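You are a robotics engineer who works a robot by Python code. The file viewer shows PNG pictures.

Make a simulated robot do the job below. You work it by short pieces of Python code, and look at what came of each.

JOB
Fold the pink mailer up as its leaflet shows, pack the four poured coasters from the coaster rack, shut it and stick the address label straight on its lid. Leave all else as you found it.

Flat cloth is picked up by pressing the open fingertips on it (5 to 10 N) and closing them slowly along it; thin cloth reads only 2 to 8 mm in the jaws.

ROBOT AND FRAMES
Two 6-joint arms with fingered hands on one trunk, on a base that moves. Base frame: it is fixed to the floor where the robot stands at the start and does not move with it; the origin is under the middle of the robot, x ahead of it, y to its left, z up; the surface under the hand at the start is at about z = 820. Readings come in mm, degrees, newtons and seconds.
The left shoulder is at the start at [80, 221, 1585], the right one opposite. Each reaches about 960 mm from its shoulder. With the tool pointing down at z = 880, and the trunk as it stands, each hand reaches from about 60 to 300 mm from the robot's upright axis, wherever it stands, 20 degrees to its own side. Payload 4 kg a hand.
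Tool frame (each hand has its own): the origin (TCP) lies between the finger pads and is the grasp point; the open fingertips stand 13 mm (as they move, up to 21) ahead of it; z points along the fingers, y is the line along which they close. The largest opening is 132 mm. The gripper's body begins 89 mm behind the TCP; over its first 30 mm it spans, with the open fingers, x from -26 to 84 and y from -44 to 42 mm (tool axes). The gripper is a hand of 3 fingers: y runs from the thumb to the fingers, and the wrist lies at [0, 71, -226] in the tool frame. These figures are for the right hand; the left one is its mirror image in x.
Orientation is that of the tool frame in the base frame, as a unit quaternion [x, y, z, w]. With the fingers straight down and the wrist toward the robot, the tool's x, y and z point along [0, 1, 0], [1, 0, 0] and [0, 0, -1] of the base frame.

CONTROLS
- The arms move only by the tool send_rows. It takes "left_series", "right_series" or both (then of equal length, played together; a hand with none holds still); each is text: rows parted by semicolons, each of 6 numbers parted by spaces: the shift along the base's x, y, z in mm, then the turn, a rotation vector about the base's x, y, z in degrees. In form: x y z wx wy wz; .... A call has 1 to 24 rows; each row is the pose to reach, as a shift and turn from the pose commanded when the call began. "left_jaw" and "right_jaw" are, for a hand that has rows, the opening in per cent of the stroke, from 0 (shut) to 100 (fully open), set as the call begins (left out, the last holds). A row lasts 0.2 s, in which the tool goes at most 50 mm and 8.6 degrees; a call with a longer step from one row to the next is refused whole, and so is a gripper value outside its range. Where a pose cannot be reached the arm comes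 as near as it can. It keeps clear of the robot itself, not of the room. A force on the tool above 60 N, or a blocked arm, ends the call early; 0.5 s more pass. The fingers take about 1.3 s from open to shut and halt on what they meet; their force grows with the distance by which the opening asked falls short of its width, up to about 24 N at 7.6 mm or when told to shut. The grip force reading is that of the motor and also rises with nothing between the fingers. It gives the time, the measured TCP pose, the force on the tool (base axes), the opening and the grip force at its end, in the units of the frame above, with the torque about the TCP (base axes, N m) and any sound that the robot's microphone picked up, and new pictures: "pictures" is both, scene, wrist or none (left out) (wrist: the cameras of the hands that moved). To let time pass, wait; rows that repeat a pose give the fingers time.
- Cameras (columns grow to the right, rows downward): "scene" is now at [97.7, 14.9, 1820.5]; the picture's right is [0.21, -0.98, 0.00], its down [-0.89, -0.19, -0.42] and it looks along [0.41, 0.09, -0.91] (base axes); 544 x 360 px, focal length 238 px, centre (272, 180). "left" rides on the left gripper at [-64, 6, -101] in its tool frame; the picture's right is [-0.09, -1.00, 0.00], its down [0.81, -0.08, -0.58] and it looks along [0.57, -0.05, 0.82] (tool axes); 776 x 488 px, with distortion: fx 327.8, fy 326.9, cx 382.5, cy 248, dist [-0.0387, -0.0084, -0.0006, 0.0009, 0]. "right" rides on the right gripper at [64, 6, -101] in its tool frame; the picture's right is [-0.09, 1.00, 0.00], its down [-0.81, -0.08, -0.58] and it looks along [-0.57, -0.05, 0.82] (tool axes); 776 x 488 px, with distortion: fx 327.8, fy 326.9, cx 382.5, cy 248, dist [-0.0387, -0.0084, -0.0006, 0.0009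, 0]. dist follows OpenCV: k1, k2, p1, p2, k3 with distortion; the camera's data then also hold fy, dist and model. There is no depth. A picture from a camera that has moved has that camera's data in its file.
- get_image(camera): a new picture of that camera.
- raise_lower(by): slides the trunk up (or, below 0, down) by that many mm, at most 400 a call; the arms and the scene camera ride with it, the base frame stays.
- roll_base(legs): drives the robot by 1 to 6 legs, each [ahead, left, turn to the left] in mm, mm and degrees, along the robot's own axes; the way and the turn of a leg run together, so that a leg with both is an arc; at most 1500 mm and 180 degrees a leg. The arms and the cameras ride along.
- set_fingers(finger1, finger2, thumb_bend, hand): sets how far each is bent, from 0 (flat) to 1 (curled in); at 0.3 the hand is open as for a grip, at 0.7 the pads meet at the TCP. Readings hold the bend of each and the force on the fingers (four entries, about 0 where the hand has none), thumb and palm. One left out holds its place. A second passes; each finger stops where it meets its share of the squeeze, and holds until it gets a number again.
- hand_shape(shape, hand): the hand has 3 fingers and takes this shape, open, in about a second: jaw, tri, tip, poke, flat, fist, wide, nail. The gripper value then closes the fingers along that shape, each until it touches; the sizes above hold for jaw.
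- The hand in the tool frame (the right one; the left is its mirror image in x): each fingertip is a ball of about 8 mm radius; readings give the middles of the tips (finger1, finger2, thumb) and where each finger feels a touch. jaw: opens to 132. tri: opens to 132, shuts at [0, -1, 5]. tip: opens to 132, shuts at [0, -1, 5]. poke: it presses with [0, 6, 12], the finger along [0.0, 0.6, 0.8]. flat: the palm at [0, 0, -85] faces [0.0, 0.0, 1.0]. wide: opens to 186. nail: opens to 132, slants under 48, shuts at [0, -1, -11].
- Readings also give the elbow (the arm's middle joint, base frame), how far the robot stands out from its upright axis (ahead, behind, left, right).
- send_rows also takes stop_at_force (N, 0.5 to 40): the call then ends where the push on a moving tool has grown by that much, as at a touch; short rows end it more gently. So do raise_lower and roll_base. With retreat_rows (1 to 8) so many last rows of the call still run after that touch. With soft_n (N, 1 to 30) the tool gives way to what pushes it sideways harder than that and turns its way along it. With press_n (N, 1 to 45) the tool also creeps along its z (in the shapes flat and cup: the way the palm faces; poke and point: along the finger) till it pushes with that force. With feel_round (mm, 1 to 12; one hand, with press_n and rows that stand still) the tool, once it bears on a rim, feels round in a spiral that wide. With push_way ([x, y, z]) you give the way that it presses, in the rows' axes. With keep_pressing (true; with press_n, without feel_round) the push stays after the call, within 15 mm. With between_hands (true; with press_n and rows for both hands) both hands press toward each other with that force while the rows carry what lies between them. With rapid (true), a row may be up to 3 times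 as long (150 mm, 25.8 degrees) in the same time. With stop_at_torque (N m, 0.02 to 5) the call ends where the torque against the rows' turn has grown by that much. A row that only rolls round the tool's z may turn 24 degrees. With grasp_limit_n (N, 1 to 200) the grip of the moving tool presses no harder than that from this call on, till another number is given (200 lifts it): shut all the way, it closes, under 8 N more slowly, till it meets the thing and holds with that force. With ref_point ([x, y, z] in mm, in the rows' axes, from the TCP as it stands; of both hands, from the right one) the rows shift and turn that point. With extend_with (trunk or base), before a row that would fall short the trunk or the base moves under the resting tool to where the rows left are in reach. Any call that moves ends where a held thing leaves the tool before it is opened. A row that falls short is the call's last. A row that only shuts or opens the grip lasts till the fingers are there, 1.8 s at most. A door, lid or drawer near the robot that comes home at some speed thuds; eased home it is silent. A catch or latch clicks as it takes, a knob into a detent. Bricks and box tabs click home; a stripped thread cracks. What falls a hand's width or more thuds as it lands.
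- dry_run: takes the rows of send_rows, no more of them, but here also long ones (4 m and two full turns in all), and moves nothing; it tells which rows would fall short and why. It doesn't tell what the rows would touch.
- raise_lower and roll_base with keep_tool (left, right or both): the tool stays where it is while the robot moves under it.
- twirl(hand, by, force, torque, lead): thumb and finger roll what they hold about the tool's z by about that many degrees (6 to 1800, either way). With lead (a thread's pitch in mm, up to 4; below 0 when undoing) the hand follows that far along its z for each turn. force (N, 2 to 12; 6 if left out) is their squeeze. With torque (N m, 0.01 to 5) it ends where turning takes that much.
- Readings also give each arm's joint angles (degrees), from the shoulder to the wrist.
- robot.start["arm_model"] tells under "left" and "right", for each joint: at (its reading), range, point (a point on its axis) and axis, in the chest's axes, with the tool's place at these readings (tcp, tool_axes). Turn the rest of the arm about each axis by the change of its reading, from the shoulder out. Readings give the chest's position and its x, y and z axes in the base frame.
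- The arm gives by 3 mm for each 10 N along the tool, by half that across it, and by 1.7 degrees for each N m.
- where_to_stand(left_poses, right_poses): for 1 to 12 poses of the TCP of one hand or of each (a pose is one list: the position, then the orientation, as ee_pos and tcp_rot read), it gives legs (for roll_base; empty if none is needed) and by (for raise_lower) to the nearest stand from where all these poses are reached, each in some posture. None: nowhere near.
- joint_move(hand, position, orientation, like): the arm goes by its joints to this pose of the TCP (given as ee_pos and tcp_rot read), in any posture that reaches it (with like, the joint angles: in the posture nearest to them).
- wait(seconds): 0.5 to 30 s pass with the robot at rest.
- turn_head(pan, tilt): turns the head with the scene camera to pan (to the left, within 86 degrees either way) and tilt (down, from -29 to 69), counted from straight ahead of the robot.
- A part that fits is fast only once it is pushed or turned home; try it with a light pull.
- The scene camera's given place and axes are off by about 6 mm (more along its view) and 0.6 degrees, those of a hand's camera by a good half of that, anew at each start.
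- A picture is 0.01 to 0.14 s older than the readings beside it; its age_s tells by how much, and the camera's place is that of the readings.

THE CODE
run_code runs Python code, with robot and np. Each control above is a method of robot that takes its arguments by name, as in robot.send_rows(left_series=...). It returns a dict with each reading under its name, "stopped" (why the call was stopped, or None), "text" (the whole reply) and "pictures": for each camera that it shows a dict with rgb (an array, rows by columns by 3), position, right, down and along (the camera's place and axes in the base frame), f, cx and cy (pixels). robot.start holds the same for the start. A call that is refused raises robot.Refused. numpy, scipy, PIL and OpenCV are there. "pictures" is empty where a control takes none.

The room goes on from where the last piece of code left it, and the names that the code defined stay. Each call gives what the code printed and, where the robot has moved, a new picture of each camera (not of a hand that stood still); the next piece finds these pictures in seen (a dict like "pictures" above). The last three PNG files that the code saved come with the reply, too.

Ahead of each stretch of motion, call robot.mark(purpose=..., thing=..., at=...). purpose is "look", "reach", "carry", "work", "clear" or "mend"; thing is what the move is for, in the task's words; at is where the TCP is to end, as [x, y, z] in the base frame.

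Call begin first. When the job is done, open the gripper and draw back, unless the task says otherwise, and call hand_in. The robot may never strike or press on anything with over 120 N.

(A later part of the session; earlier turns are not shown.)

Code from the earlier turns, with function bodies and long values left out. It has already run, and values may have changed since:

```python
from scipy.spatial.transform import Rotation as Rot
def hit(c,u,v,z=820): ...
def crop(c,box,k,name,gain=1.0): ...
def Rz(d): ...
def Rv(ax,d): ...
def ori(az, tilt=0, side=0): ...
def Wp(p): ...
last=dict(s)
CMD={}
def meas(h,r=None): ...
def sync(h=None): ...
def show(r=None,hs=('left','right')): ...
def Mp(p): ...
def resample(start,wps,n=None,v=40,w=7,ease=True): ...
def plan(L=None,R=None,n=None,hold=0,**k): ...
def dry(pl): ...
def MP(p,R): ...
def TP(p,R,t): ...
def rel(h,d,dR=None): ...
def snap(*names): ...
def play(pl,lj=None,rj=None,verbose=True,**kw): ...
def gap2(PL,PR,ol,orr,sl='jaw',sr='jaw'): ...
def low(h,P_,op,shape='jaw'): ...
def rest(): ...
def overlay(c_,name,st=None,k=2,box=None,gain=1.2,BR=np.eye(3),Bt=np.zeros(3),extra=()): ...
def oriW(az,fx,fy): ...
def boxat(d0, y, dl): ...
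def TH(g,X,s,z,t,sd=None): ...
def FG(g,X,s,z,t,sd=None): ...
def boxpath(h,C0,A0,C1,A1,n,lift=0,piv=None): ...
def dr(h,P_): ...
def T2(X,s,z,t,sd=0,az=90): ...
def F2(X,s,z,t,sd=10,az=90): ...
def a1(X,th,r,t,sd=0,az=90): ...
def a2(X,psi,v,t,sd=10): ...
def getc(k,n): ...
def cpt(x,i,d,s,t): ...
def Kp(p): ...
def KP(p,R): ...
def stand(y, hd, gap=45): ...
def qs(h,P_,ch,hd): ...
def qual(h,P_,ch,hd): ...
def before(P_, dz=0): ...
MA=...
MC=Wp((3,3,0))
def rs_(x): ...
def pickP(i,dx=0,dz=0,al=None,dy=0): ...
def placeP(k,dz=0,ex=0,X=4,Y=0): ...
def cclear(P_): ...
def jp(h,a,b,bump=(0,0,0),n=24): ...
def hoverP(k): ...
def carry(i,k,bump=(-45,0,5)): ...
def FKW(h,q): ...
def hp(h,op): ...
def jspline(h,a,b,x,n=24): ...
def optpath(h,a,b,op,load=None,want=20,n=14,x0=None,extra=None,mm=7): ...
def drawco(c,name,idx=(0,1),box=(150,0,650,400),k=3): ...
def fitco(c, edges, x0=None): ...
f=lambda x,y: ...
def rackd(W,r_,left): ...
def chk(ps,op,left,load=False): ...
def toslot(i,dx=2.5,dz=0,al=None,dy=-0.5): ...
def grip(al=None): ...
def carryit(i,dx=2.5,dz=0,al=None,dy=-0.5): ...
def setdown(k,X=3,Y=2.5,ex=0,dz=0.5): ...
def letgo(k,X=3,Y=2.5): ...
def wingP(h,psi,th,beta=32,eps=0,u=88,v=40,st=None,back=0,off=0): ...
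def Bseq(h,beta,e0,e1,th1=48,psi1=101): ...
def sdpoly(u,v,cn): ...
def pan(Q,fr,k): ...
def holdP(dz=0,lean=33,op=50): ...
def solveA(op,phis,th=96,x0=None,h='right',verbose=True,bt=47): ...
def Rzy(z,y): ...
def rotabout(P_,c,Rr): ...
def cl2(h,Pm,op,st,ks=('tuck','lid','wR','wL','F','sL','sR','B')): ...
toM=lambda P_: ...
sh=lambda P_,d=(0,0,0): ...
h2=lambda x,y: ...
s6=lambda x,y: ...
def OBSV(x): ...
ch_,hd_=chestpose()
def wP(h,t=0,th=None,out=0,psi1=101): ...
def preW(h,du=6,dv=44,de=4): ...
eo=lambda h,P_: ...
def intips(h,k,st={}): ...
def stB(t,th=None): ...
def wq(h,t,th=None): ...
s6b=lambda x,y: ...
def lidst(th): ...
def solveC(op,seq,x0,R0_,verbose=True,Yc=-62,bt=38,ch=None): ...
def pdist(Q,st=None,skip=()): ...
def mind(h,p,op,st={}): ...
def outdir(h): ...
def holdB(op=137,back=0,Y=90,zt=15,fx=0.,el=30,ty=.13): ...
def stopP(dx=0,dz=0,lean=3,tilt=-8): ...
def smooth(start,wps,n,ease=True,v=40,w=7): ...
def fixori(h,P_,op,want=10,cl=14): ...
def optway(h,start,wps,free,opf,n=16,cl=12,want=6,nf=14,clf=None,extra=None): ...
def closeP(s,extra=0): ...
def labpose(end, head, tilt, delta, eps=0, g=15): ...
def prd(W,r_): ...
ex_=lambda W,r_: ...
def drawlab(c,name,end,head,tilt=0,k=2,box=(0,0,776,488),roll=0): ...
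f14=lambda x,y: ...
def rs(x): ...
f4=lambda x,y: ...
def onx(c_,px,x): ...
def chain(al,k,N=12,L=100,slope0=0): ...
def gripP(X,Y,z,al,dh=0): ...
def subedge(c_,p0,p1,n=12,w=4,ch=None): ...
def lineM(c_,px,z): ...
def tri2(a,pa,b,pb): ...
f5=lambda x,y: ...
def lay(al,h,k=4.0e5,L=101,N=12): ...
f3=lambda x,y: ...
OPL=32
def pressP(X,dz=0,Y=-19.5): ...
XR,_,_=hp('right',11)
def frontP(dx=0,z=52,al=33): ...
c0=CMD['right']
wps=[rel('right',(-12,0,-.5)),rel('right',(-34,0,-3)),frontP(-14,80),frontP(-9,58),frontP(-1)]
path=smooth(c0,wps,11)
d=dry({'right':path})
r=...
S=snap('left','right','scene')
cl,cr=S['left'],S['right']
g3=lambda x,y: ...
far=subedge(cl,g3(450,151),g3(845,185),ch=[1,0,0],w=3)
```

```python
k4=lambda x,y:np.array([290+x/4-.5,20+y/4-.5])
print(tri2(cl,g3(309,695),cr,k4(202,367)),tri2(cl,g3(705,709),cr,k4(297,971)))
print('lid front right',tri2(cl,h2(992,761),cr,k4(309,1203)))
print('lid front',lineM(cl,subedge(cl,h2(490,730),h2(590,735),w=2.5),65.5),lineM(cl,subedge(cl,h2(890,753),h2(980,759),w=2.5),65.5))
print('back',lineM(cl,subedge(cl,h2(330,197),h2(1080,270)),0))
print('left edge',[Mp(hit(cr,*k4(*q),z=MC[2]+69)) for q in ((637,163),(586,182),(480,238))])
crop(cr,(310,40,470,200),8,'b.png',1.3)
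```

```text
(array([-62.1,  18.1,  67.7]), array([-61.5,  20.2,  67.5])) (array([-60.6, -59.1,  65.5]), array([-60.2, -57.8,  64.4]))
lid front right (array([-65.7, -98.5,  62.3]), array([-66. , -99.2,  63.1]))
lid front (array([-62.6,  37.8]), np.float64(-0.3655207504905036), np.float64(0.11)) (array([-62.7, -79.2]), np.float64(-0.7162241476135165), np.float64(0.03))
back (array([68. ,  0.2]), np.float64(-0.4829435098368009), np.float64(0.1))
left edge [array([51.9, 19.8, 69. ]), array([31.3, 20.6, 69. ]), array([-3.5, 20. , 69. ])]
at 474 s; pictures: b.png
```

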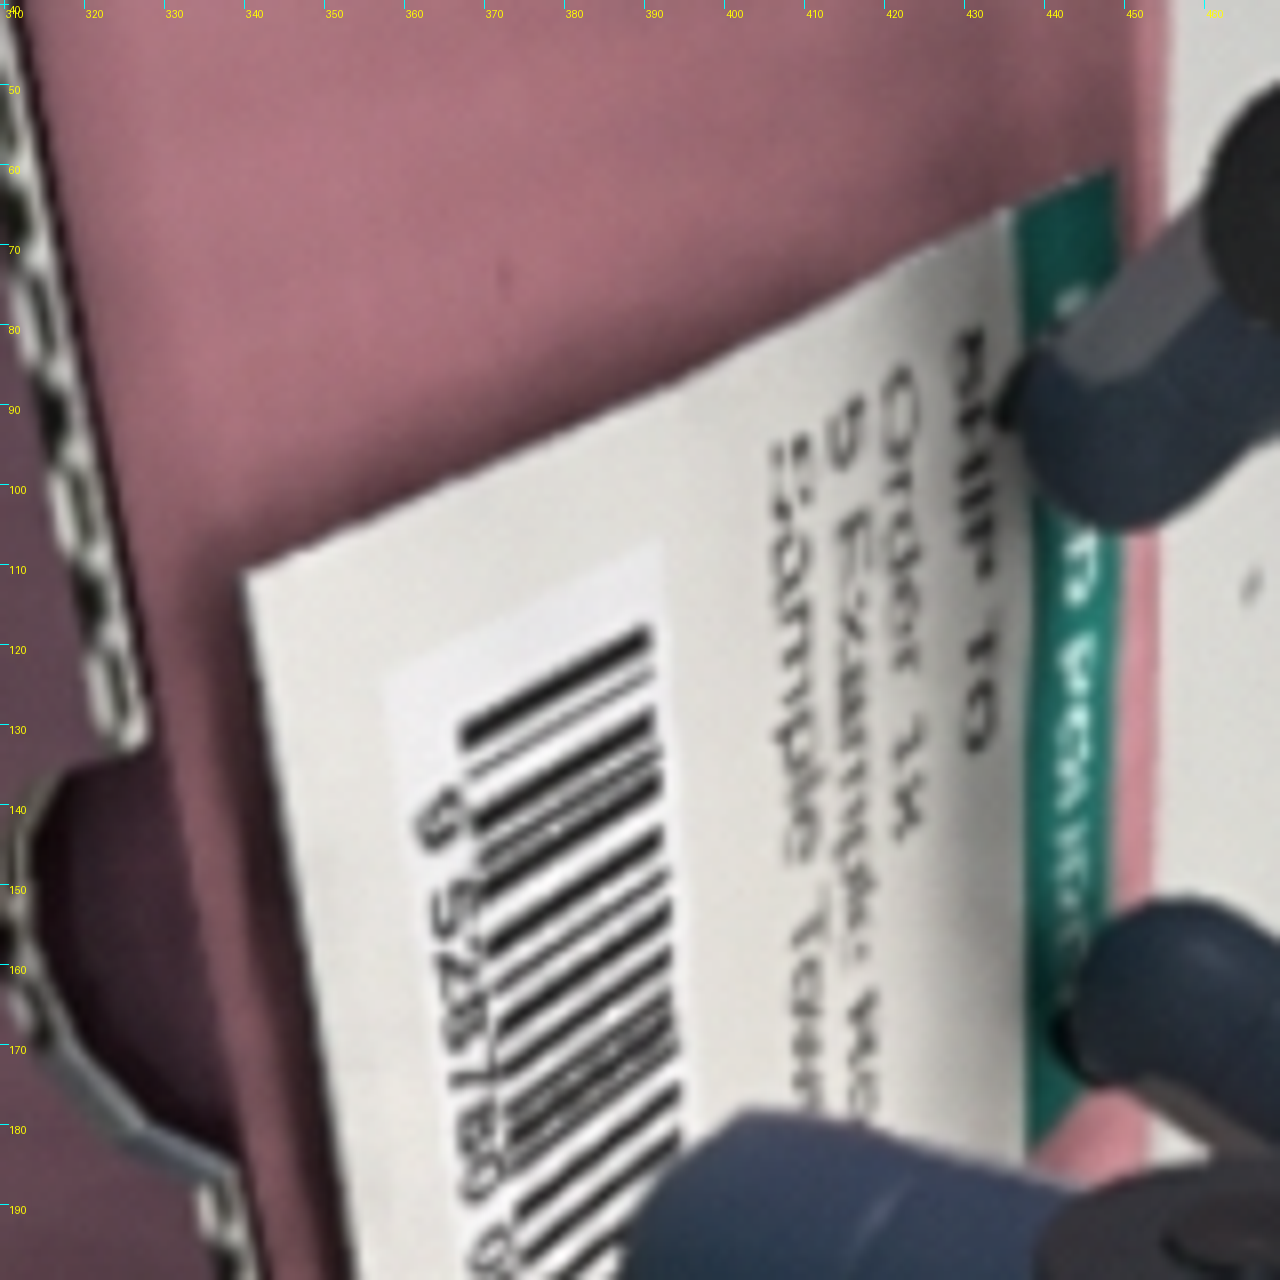

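```python
p,R=CMD['left'];c_=Wp([43,-19,77])
def nud(f):
    Q=Rz(-1.3*f)@Rz(MA)@Rv([1,0,0],-1.0*min(1,2*f))@Rz(-MA)
    return (c_+Q@(p-c_)+Rz(MA)@[4.5*f,0,0],Q@R)
robot.mark(purpose='mend',thing='address label',at=nud(1)[0].tolist())
r=play({'left':[nud(f) for f in (.15,.35,.6,.85,1,1)]},press_n=8,push_way=[0,0,-1],keep_pressing=True)
S=snap('left','right');cl,cr=S['left'],S['right']
overlay(cl,'a.png',k=2);crop(cr,(290,20,500,350),4,'b.png',1.3)
```

```text
t 475.6 stopped: None
  left W [575.2 298.7 905. ] M [ 46.8 -18.8  82.7] err [0.6 1.2 2.1] 0.2deg F [-2.9  0.9  7.1] open 32.4 grip 0.1 [0.6, 0.5, 0.1, 0.1, 5.5, 0.0]
     tipsM [array([60. ,  3.7, 78.6]), array([35.8,  5.3, 77.4]), array([ 45.9, -44.5,  78.9])] q [-18.   9.   0.  73.  40. -76.  92.]
   ["left joints allow a turn about the tool's z of: [280.0, -60.0]"]
at 476 s; pictures: scene, left, a.png, b.png
```

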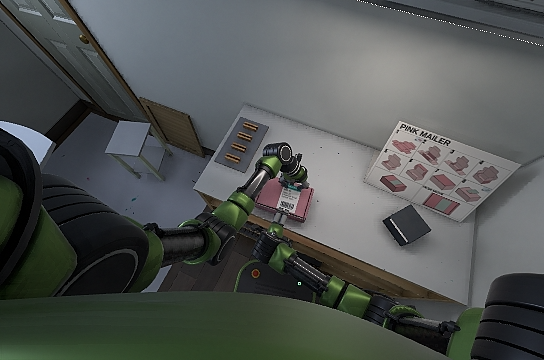

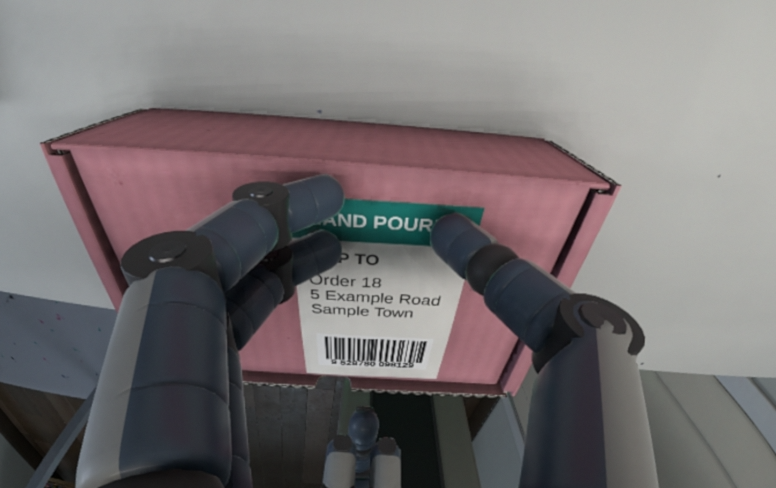

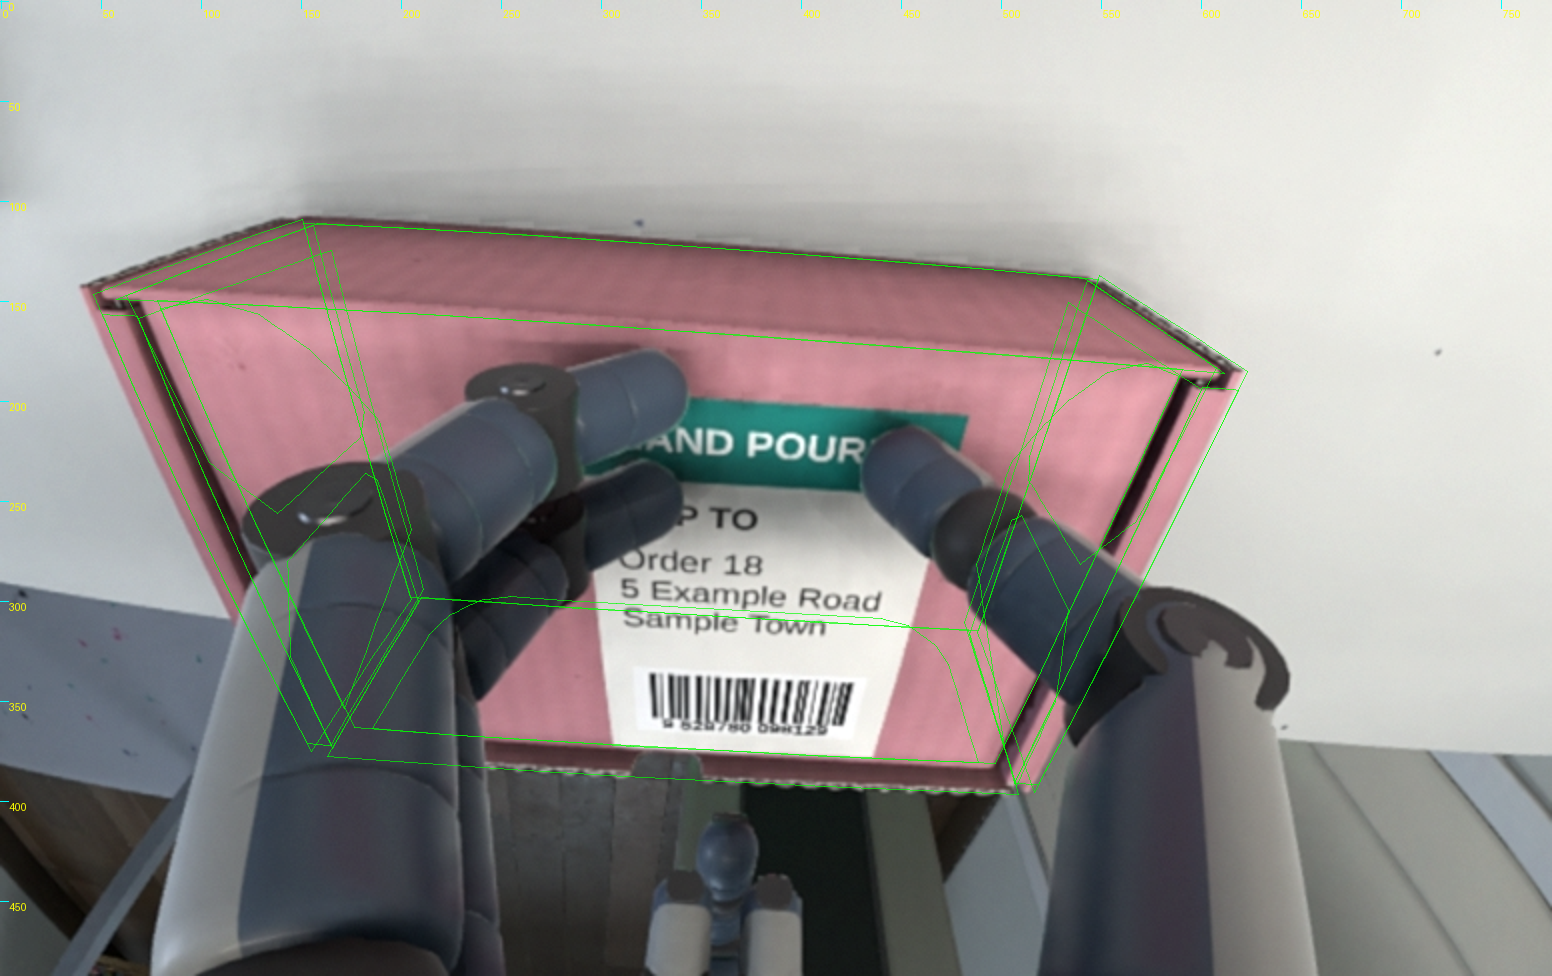

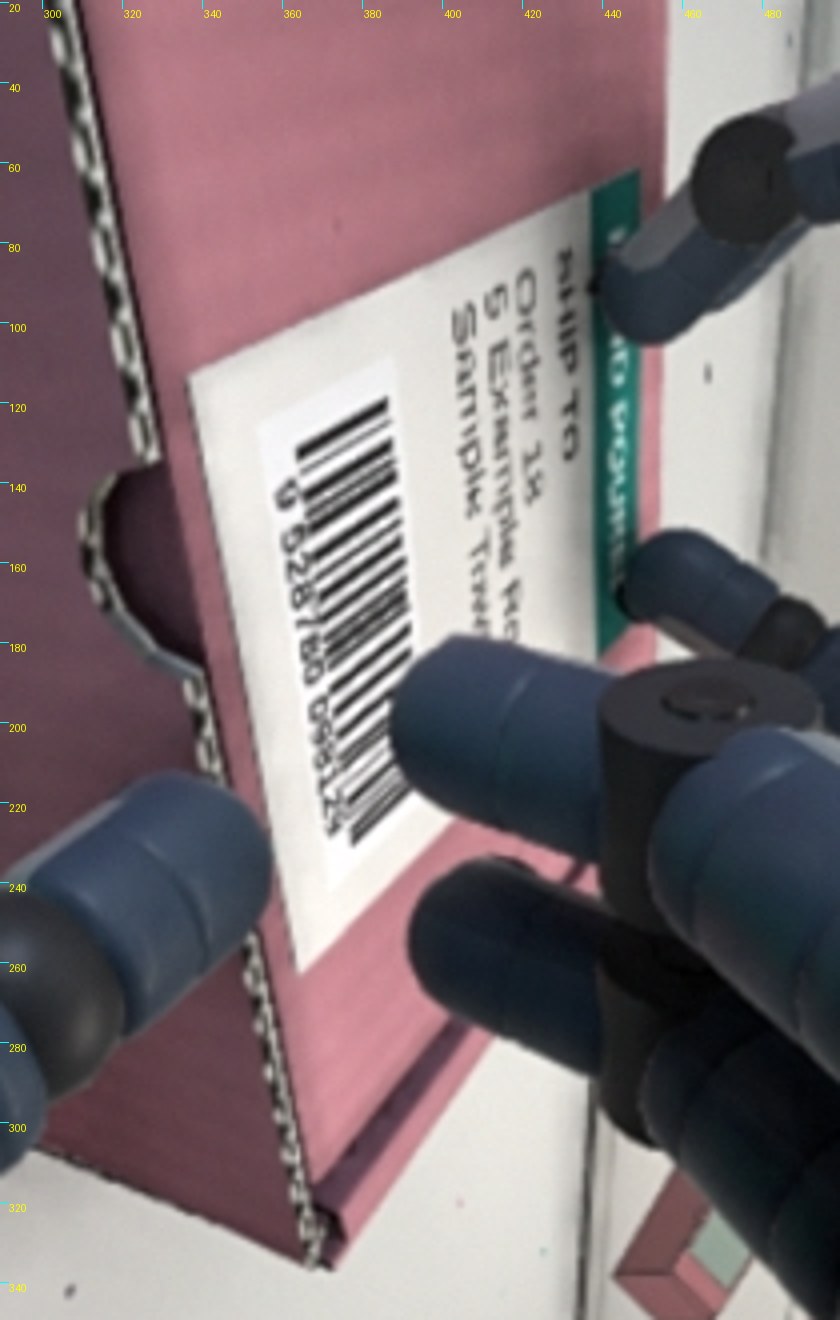

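```python
import inspect
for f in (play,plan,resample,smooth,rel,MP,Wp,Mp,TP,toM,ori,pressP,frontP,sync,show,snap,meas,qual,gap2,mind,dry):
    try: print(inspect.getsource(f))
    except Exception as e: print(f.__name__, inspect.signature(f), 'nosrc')
print(CMD)
print(len(path))
for p in path: print(toM(p[0]) if isinstance(p,(tuple,list)) else p)
```

```text
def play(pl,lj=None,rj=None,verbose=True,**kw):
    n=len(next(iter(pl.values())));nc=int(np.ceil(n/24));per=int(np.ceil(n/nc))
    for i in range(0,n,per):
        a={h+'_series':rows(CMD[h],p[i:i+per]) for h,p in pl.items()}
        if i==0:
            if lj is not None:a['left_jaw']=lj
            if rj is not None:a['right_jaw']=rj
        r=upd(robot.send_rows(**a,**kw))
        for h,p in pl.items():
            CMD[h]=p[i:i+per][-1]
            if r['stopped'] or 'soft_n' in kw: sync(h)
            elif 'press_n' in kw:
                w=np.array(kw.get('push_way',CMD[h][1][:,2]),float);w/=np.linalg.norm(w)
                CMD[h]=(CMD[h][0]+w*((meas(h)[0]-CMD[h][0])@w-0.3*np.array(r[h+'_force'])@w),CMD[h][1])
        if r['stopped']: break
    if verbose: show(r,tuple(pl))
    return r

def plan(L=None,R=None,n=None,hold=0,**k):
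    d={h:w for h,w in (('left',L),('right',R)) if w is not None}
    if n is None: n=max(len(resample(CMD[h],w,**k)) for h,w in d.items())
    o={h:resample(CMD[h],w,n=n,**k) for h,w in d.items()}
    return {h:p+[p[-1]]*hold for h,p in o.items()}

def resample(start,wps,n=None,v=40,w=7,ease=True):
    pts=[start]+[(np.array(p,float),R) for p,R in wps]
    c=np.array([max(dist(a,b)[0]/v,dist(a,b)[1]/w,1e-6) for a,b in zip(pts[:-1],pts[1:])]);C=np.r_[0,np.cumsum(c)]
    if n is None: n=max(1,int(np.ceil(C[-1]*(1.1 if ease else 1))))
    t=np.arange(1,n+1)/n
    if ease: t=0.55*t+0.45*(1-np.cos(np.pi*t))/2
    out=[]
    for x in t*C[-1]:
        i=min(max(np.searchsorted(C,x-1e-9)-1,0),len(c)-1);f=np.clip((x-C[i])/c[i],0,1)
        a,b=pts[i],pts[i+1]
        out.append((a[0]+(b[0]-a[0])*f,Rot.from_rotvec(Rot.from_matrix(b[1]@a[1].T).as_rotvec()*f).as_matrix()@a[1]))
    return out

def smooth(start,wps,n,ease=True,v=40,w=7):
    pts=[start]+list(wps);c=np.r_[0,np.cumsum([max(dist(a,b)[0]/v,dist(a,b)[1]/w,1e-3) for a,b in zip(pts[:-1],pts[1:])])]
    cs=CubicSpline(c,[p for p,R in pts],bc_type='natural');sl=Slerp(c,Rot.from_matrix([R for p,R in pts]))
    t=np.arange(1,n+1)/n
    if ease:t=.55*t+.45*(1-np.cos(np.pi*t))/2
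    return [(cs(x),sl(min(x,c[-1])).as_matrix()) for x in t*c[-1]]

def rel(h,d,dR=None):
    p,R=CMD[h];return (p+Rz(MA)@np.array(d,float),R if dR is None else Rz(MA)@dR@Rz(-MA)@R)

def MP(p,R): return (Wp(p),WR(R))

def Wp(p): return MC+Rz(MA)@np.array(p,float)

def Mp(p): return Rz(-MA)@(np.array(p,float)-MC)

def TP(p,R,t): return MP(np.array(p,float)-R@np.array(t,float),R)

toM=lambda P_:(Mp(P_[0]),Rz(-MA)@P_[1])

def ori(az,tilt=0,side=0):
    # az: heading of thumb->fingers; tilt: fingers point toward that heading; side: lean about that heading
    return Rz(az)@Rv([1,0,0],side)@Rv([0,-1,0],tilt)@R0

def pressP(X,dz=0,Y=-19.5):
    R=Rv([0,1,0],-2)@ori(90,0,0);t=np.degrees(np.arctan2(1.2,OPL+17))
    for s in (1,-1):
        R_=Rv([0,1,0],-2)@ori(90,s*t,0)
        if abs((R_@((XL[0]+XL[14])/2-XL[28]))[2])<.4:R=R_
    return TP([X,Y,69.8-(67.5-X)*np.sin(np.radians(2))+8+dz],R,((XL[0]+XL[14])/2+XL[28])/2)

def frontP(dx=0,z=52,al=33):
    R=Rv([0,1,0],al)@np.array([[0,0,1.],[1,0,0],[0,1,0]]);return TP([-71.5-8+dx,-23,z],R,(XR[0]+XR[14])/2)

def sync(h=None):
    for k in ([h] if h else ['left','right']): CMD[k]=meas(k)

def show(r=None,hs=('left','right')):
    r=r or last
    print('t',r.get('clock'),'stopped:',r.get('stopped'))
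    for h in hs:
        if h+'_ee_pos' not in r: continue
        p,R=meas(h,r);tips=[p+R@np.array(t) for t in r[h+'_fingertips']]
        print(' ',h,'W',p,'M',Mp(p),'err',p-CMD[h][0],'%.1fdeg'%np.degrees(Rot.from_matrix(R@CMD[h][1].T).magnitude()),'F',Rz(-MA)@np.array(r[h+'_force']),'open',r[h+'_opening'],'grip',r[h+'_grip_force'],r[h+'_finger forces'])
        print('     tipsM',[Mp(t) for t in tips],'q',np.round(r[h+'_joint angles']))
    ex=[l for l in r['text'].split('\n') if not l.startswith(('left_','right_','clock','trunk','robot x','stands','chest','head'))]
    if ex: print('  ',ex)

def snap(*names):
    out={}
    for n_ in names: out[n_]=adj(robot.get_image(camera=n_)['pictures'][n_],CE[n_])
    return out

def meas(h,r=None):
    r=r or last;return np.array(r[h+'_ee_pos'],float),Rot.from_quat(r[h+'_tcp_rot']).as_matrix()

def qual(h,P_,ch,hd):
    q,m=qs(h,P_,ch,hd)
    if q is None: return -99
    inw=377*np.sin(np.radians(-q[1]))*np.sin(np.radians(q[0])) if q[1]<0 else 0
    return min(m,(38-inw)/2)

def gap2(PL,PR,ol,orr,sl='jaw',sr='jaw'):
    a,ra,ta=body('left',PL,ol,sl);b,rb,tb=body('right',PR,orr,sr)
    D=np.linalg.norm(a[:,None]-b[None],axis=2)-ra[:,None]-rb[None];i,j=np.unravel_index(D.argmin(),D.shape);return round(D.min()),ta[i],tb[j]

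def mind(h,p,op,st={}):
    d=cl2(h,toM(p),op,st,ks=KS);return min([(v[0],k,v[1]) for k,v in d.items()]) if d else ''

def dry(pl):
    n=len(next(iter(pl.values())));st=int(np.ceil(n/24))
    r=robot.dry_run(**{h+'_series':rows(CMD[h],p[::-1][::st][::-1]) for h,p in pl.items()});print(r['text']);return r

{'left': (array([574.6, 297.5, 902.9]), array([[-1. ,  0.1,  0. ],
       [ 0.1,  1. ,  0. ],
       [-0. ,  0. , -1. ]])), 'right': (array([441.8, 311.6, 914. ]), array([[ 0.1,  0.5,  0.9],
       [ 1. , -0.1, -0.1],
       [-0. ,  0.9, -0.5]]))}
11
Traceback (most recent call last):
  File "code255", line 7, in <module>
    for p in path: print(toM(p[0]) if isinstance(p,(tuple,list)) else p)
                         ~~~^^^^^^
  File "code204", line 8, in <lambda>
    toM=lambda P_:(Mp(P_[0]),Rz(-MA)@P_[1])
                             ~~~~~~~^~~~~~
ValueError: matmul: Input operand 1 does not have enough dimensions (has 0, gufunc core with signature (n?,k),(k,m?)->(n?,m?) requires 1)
at 476 s; pictures: none, as the robot has not moved
```

```python
for p in path: print(toM(p)[0], Rot.from_matrix(toM(p)[1]).as_rotvec(degrees=True))
print(toM(frontP(-1)))
show()
S=snap('scene','left','right')
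from PIL import Image
for k in S: Image.fromarray(S[k]['rgb']).resize((S[k]['rgb'].shape[1]*2,S[k]['rgb'].shape[0]*2),Image.LANCZOS).save(f'/tmp/n_{k}.png')
```

```text
[-46.4 -19.2  99.4] [91.6 87.8 51.7]
[-54.5 -19.2  99.1] [91.6 87.8 51.7]
[-64.2 -19.   98.4] [91.6 87.8 51.7]
[-75.3 -19.3  96.3] [91.6 87.9 51.7]
[-87.2 -20.3  91.7] [92.  89.4 51.3]
[-97.6 -21.7  84.2] [92.4 90.9 50.9]
[-104.2  -22.8   74.2] [92.7 92.4 50.5]
[-105.6  -23.2   62.9] [92.8 92.8 50.4]
[-102.7  -23.1   53.1] [92.8 92.8 50.4]
[-97.3 -23.   46.9] [92.8 92.8 50.4]
[-92.  -23.   43.4] [92.8 92.8 50.4]
(array([-92. , -23. ,  43.4]), array([[-0. ,  0.5,  0.8],
       [ 1. , -0. , -0. ],
       [ 0. ,  0.8, -0.5]]))
t 475.6 stopped: None
  left W [575.2 298.7 905. ] M [ 46.8 -18.8  82.7] err [0.6 1.2 2.1] 0.2deg F [-2.9  0.9  7.1] open 32.4 grip 0.1 [0.6, 0.5, 0.1, 0.1, 5.5, 0.0]
     tipsM [array([60. ,  3.7, 78.6]), array([35.8,  5.3, 77.4]), array([ 45.9, -44.5,  78.9])] q [-18.   9.   0.  73.  40. -76.  92.]
  right W [441.8 314.5 914.6] M [-87.5 -17.4  92.3] err [-0.   2.9  0.6] 0.5deg F [ 0.4  0.1 -0.1] open 11.2 grip 0.1 [0.1, 0.1, 0.1, 0.0, 0.0, 0.0]
     tipsM [array([-76.5,  -6.3, 101.4]), array([-76.7, -29.5, 101.6]), array([-90.9, -16.7,  77.1])] q [-67. -10.   0.  86. -20. -73.  81.]
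   ["left joints allow a turn about the tool's z of: [280.0, -60.0]"]
at 476 s; pictures: n_scene.png, n_left.png, n_right.png
```

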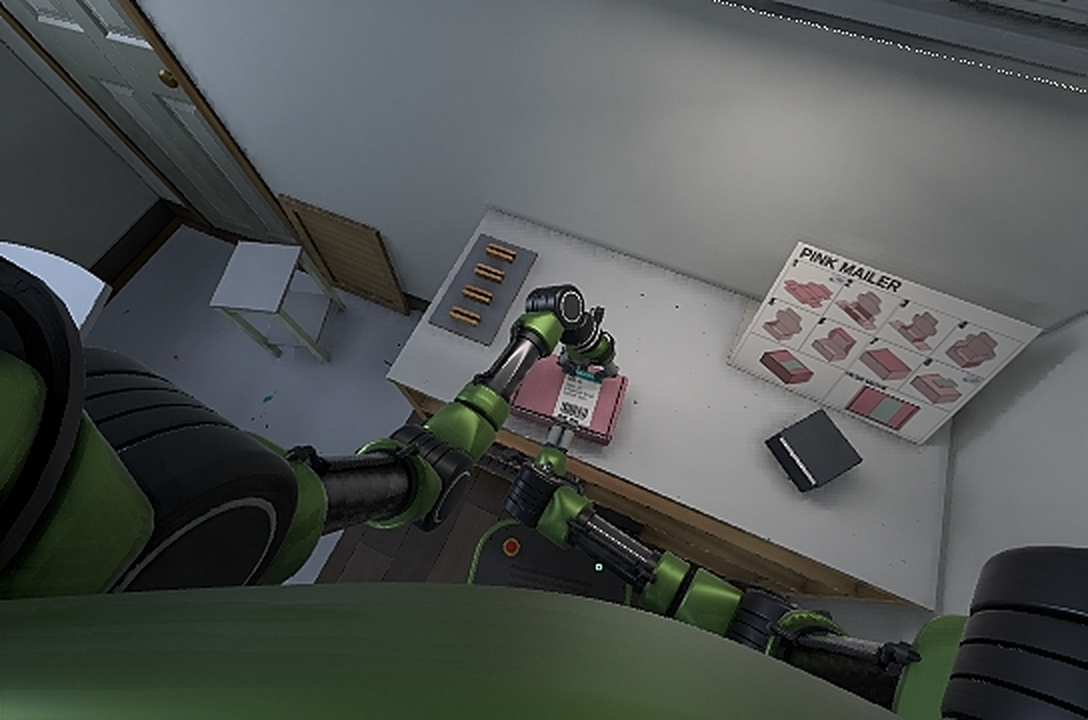

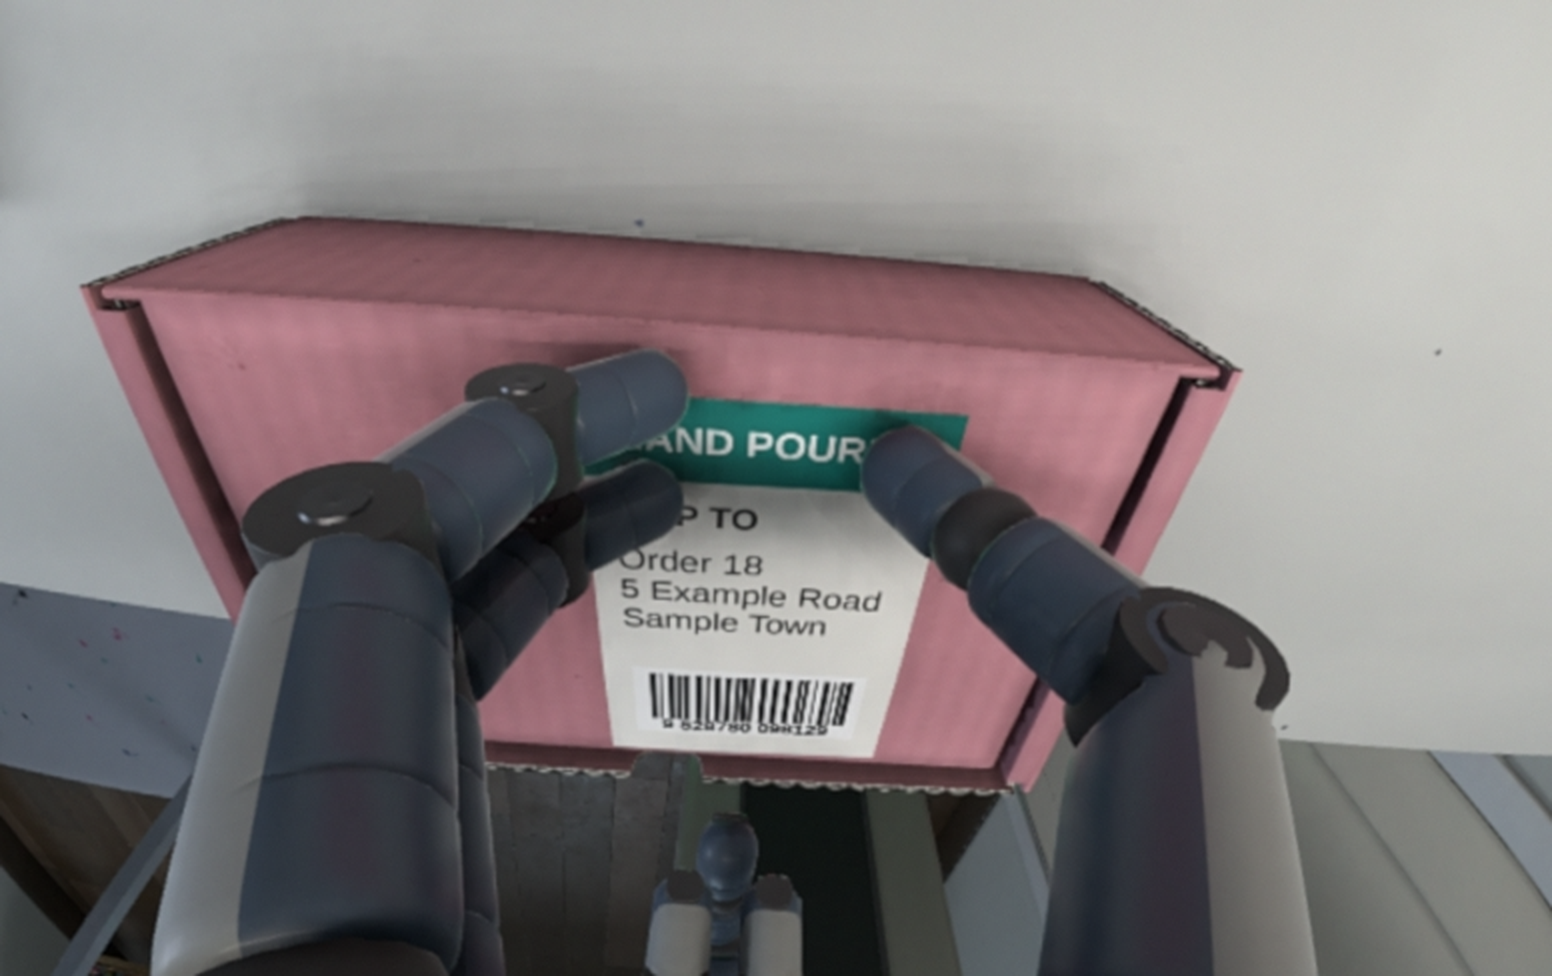

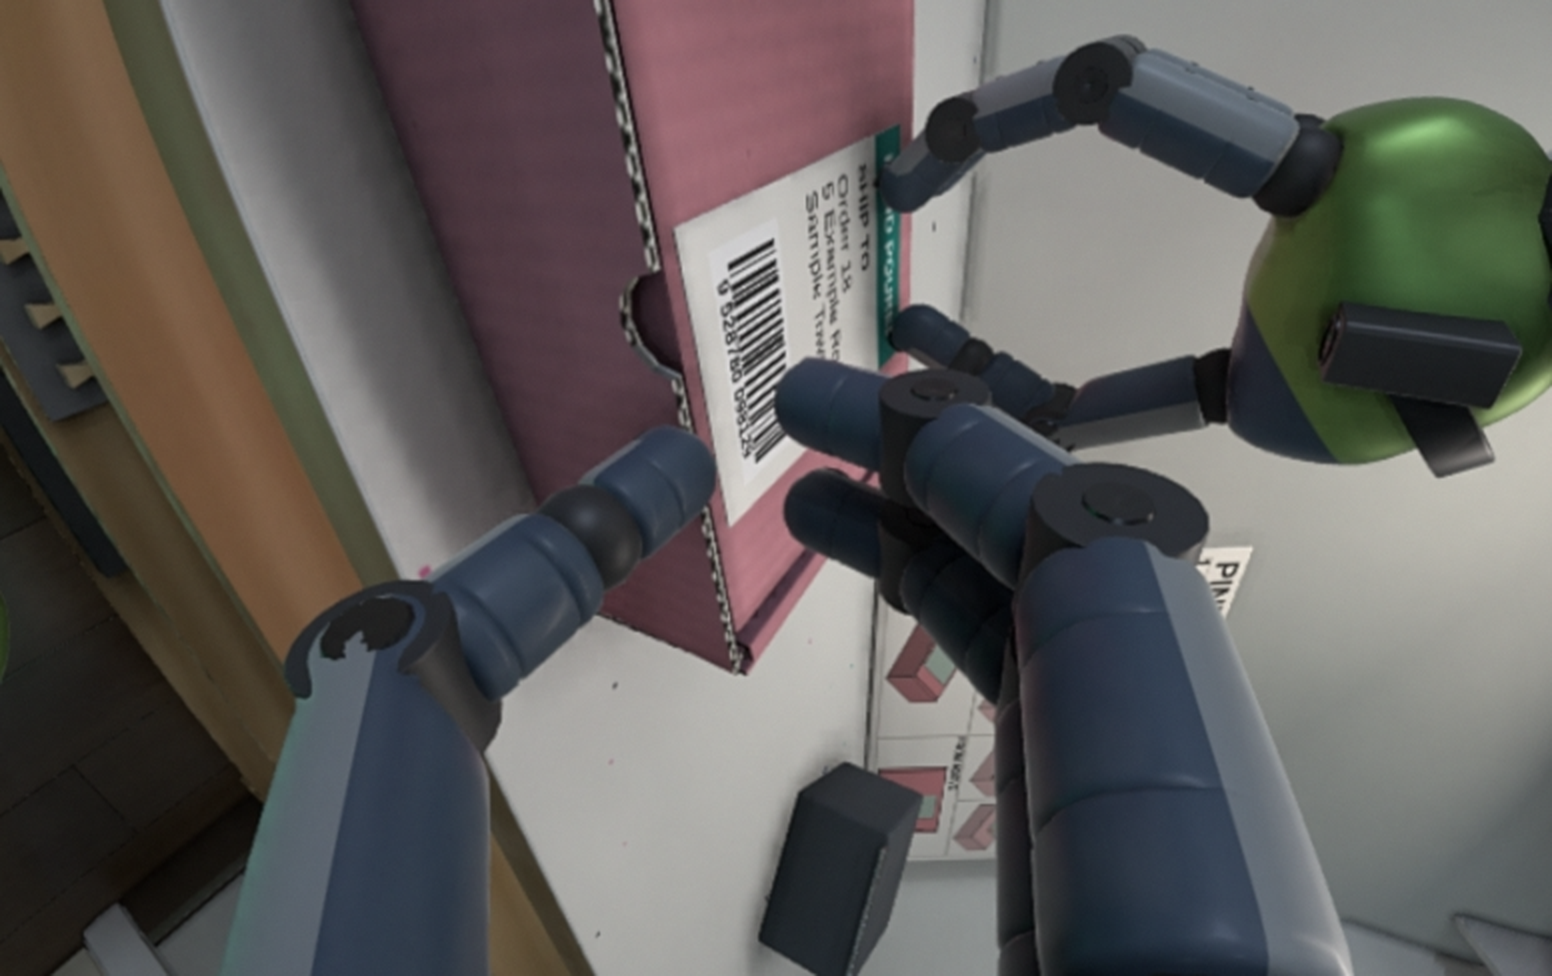

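```python
robot.mark(purpose='reach',thing='pink mailer',at=[float(x) for x in frontP(-1)[0]])
r=play({'right':path[5:]})
show(r)
```

```text
t 477.4 stopped: None
  right W [437.  312.8 867.1] M [-92.1 -19.6  44.8] err [0.3 3.4 1.4] 0.2deg F [0.3 0.1 0.5] open 11.2 grip 0.1 [0.0, 0.0, 0.0, 0.0, 0.0, 0.0]
     tipsM [array([-81.1,  -8.2,  53.4]), array([-80.4, -31.4,  53.6]), array([-96.2, -19. ,  29.8])] q [-66.  -8.   0.  78. -18. -66.  79.]
   ["right joints allow a turn about the tool's z of: [60.0, -270.0]"]
t 477.4 stopped: None
  left W [575.2 298.4 904.9] M [ 46.8 -19.1  82.6] err [0.6 0.9 2. ] 0.3deg F [-1.9 -0.1  8. ] open 32.4 grip 0.0 [0.1, 0.9, 0.0, 0.1, 7.0, 0.0]
     tipsM [array([58.8,  5.5, 79. ]), array([35.8,  5. , 77.2]), array([ 46.2, -44.1,  78.9])] q [-18.   9.   0.  73.  40. -76.  92.]
  right W [437.  312.8 867.1] M [-92.1 -19.6  44.8] err [0.3 3.4 1.4] 0.2deg F [0.3 0.1 0.5] open 11.2 grip 0.1 [0.0, 0.0, 0.0, 0.0, 0.0, 0.0]
     tipsM [array([-81.1,  -8.2,  53.4]), array([-80.4, -31.4,  53.6]), array([-96.2, -19. ,  29.8])] q [-66.  -8.   0.  78. -18. -66.  79.]
   ["right joints allow a turn about the tool's z of: [60.0, -270.0]"]
at 477 s; pictures: scene, right
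```

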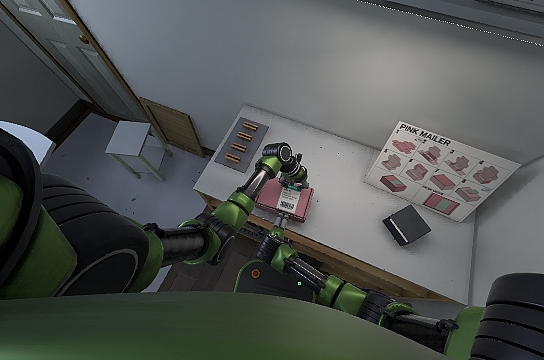

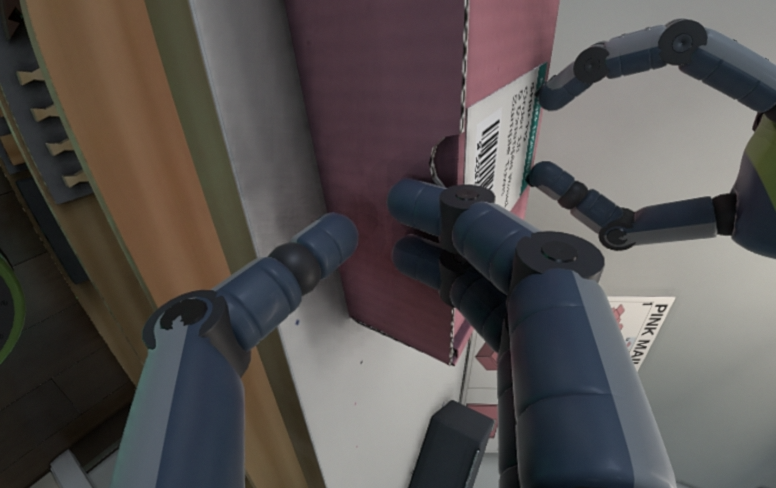

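```python
p0,R0_=CMD['left']
# roll a little so the two fingers share the load with the thumb
dR=Rv([1,0,0],-1.3)
print((dR@np.array([0,24.5,0]))) 
e1=rel('left',[-10,-0.3,-0.35],dR); e2=rel('left',[-94,-1.0,-3.4],dR)
pl=plan(L=[e1,e2],n=18)
print(gap2(e2,CMD['right'],32,11), qual('left',e2,*( (last['chest_pos'],0) if 'chest_pos' in last else (None,0))) if False else '')
dry(pl)
```

```text
[ 0.  24.5 -0.6]
(13, 'f_dist', 'f_dist') 
every row is in reach
left fingertips at the last pose, as now bent (base frame): [[496.0, 330.0, 894.0], [472.0, 333.0, 893.0], [478.0, 282.0, 895.0]]
at 477 s; pictures: scene
```

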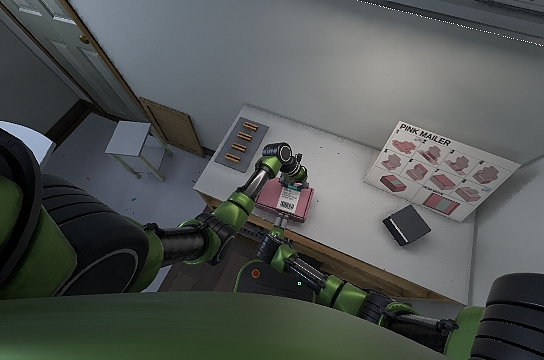

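```python
robot.mark(purpose='work',thing='address label',at=[float(x) for x in e2[0]])
r=play(pl,press_n=8,push_way=[0,0,-1])
show(r);show()
```

```text
t 481.6 stopped: None
  left W [483.5 308.9 901.5] M [-45.5 -18.5  79.2] err [2.5 2.3 2.3] 0.2deg F [ 2.3 -0.9  7.7] open 31.1 grip 0.0 [1.6, 4.8, 0.0, 0.0, 1.0, 0.0]
     tipsM [array([-32.5,   4.3,  74.3]), array([-56.4,   5.5,  73.3]), array([-46.1, -43.5,  75.9])] q [-21.  -5.   0.  89.  41. -75.  95.]
   ["left joints allow a turn about the tool's z of: [80.0, -60.0]"]
t 481.6 stopped: None
  left W [483.5 308.9 901.5] M [-45.5 -18.5  79.2] err [2.5 2.3 2.3] 0.2deg F [ 2.3 -0.9  7.7] open 31.1 grip 0.0 [1.6, 4.8, 0.0, 0.0, 1.0, 0.0]
     tipsM [array([-32.5,   4.3,  74.3]), array([-56.4,   5.5,  73.3]), array([-46.1, -43.5,  75.9])] q [-21.  -5.   0.  89.  41. -75.  95.]
  right W [437.1 312.8 867. ] M [-92.  -19.6  44.7] err [0.4 3.4 1.3] 0.3deg F [ 0.3 -0.9  0.2] open 11.2 grip 0.0 [0.0, 0.0, 0.0, 0.0, 0.0, 0.0]
     tipsM [array([-81. ,  -8.2,  53.2]), array([-80.3, -31.4,  53.5]), array([-96.1, -19. ,  29.7])] q [-66.  -8.   0.  78. -18. -66.  79.]
   ["left joints allow a turn about the tool's z of: [80.0, -60.0]"]
t 481.6 stopped: None
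  left W [483.5 308.9 901.5] M [-45.5 -18.5  79.2] err [2.5 2.3 2.3] 0.2deg F [ 2.3 -0.9  7.7] open 31.1 grip 0.0 [1.6, 4.8, 0.0, 0.0, 1.0, 0.0]
     tipsM [array([-32.5,   4.3,  74.3]), array([-56.4,   5.5,  73.3]), array([-46.1, -43.5,  75.9])] q [-21.  -5.   0.  89.  41. -75.  95.]
  right W [437.1 312.8 867. ] M [-92.  -19.6  44.7] err [0.4 3.4 1.3] 0.3deg F [ 0.3 -0.9  0.2] open 11.2 grip 0.0 [0.0, 0.0, 0.0, 0.0, 0.0, 0.0]
     tipsM [array([-81. ,  -8.2,  53.2]), array([-80.3, -31.4,  53.5]), array([-96.1, -19. ,  29.7])] q [-66.  -8.   0.  78. -18. -66.  79.]
   ["left joints allow a turn about the tool's z of: [80.0, -60.0]"]
at 482 s; pictures: scene, left
```

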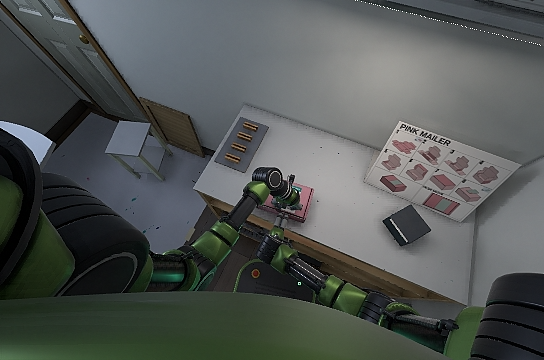

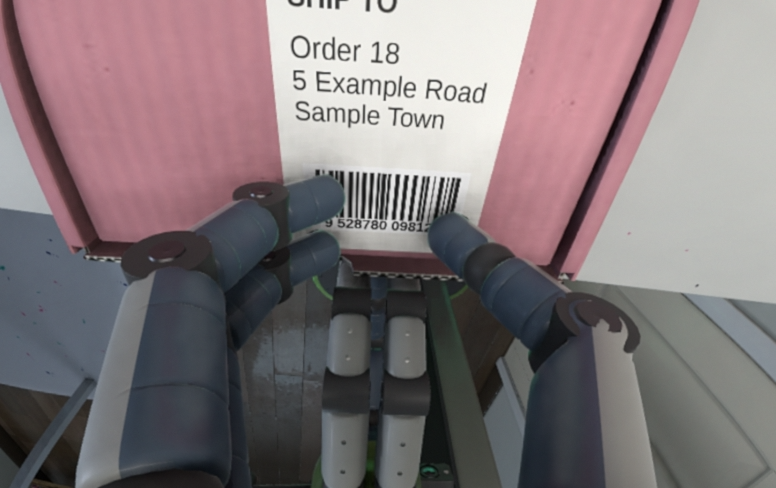

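```python
S=snap('left','right')
for k in S: Image.fromarray(S[k]['rgb']).resize((S[k]['rgb'].shape[1]*2,S[k]['rgb'].shape[0]*2),Image.LANCZOS).save(f'/tmp/n_{k}.png')
print([k for k in last if 'left_' not in k and 'right_' not in k])
```

```text
['stopped', 'text', 'clock', 'trunk travel left (down, up)', 'robot x, y, heading', 'stands out', 'chest position', 'chest axes', 'head pan, tilt', 'pictures', 'arm_model', "left joints allow a turn about the tool's z of", "right joints allow a turn about the tool's z of", 'stopped in row 5 (right hand)', 'stopped in row 8 (right hand)', 'stopped in row 3 (left hand)', 'stopped in row 4 (left hand)', 'stopped in row 5 (left hand)', 'heard', 'right hand out of reach, approached as far as the arm can']
at 482 s; pictures: n_left.png, n_right.png
```

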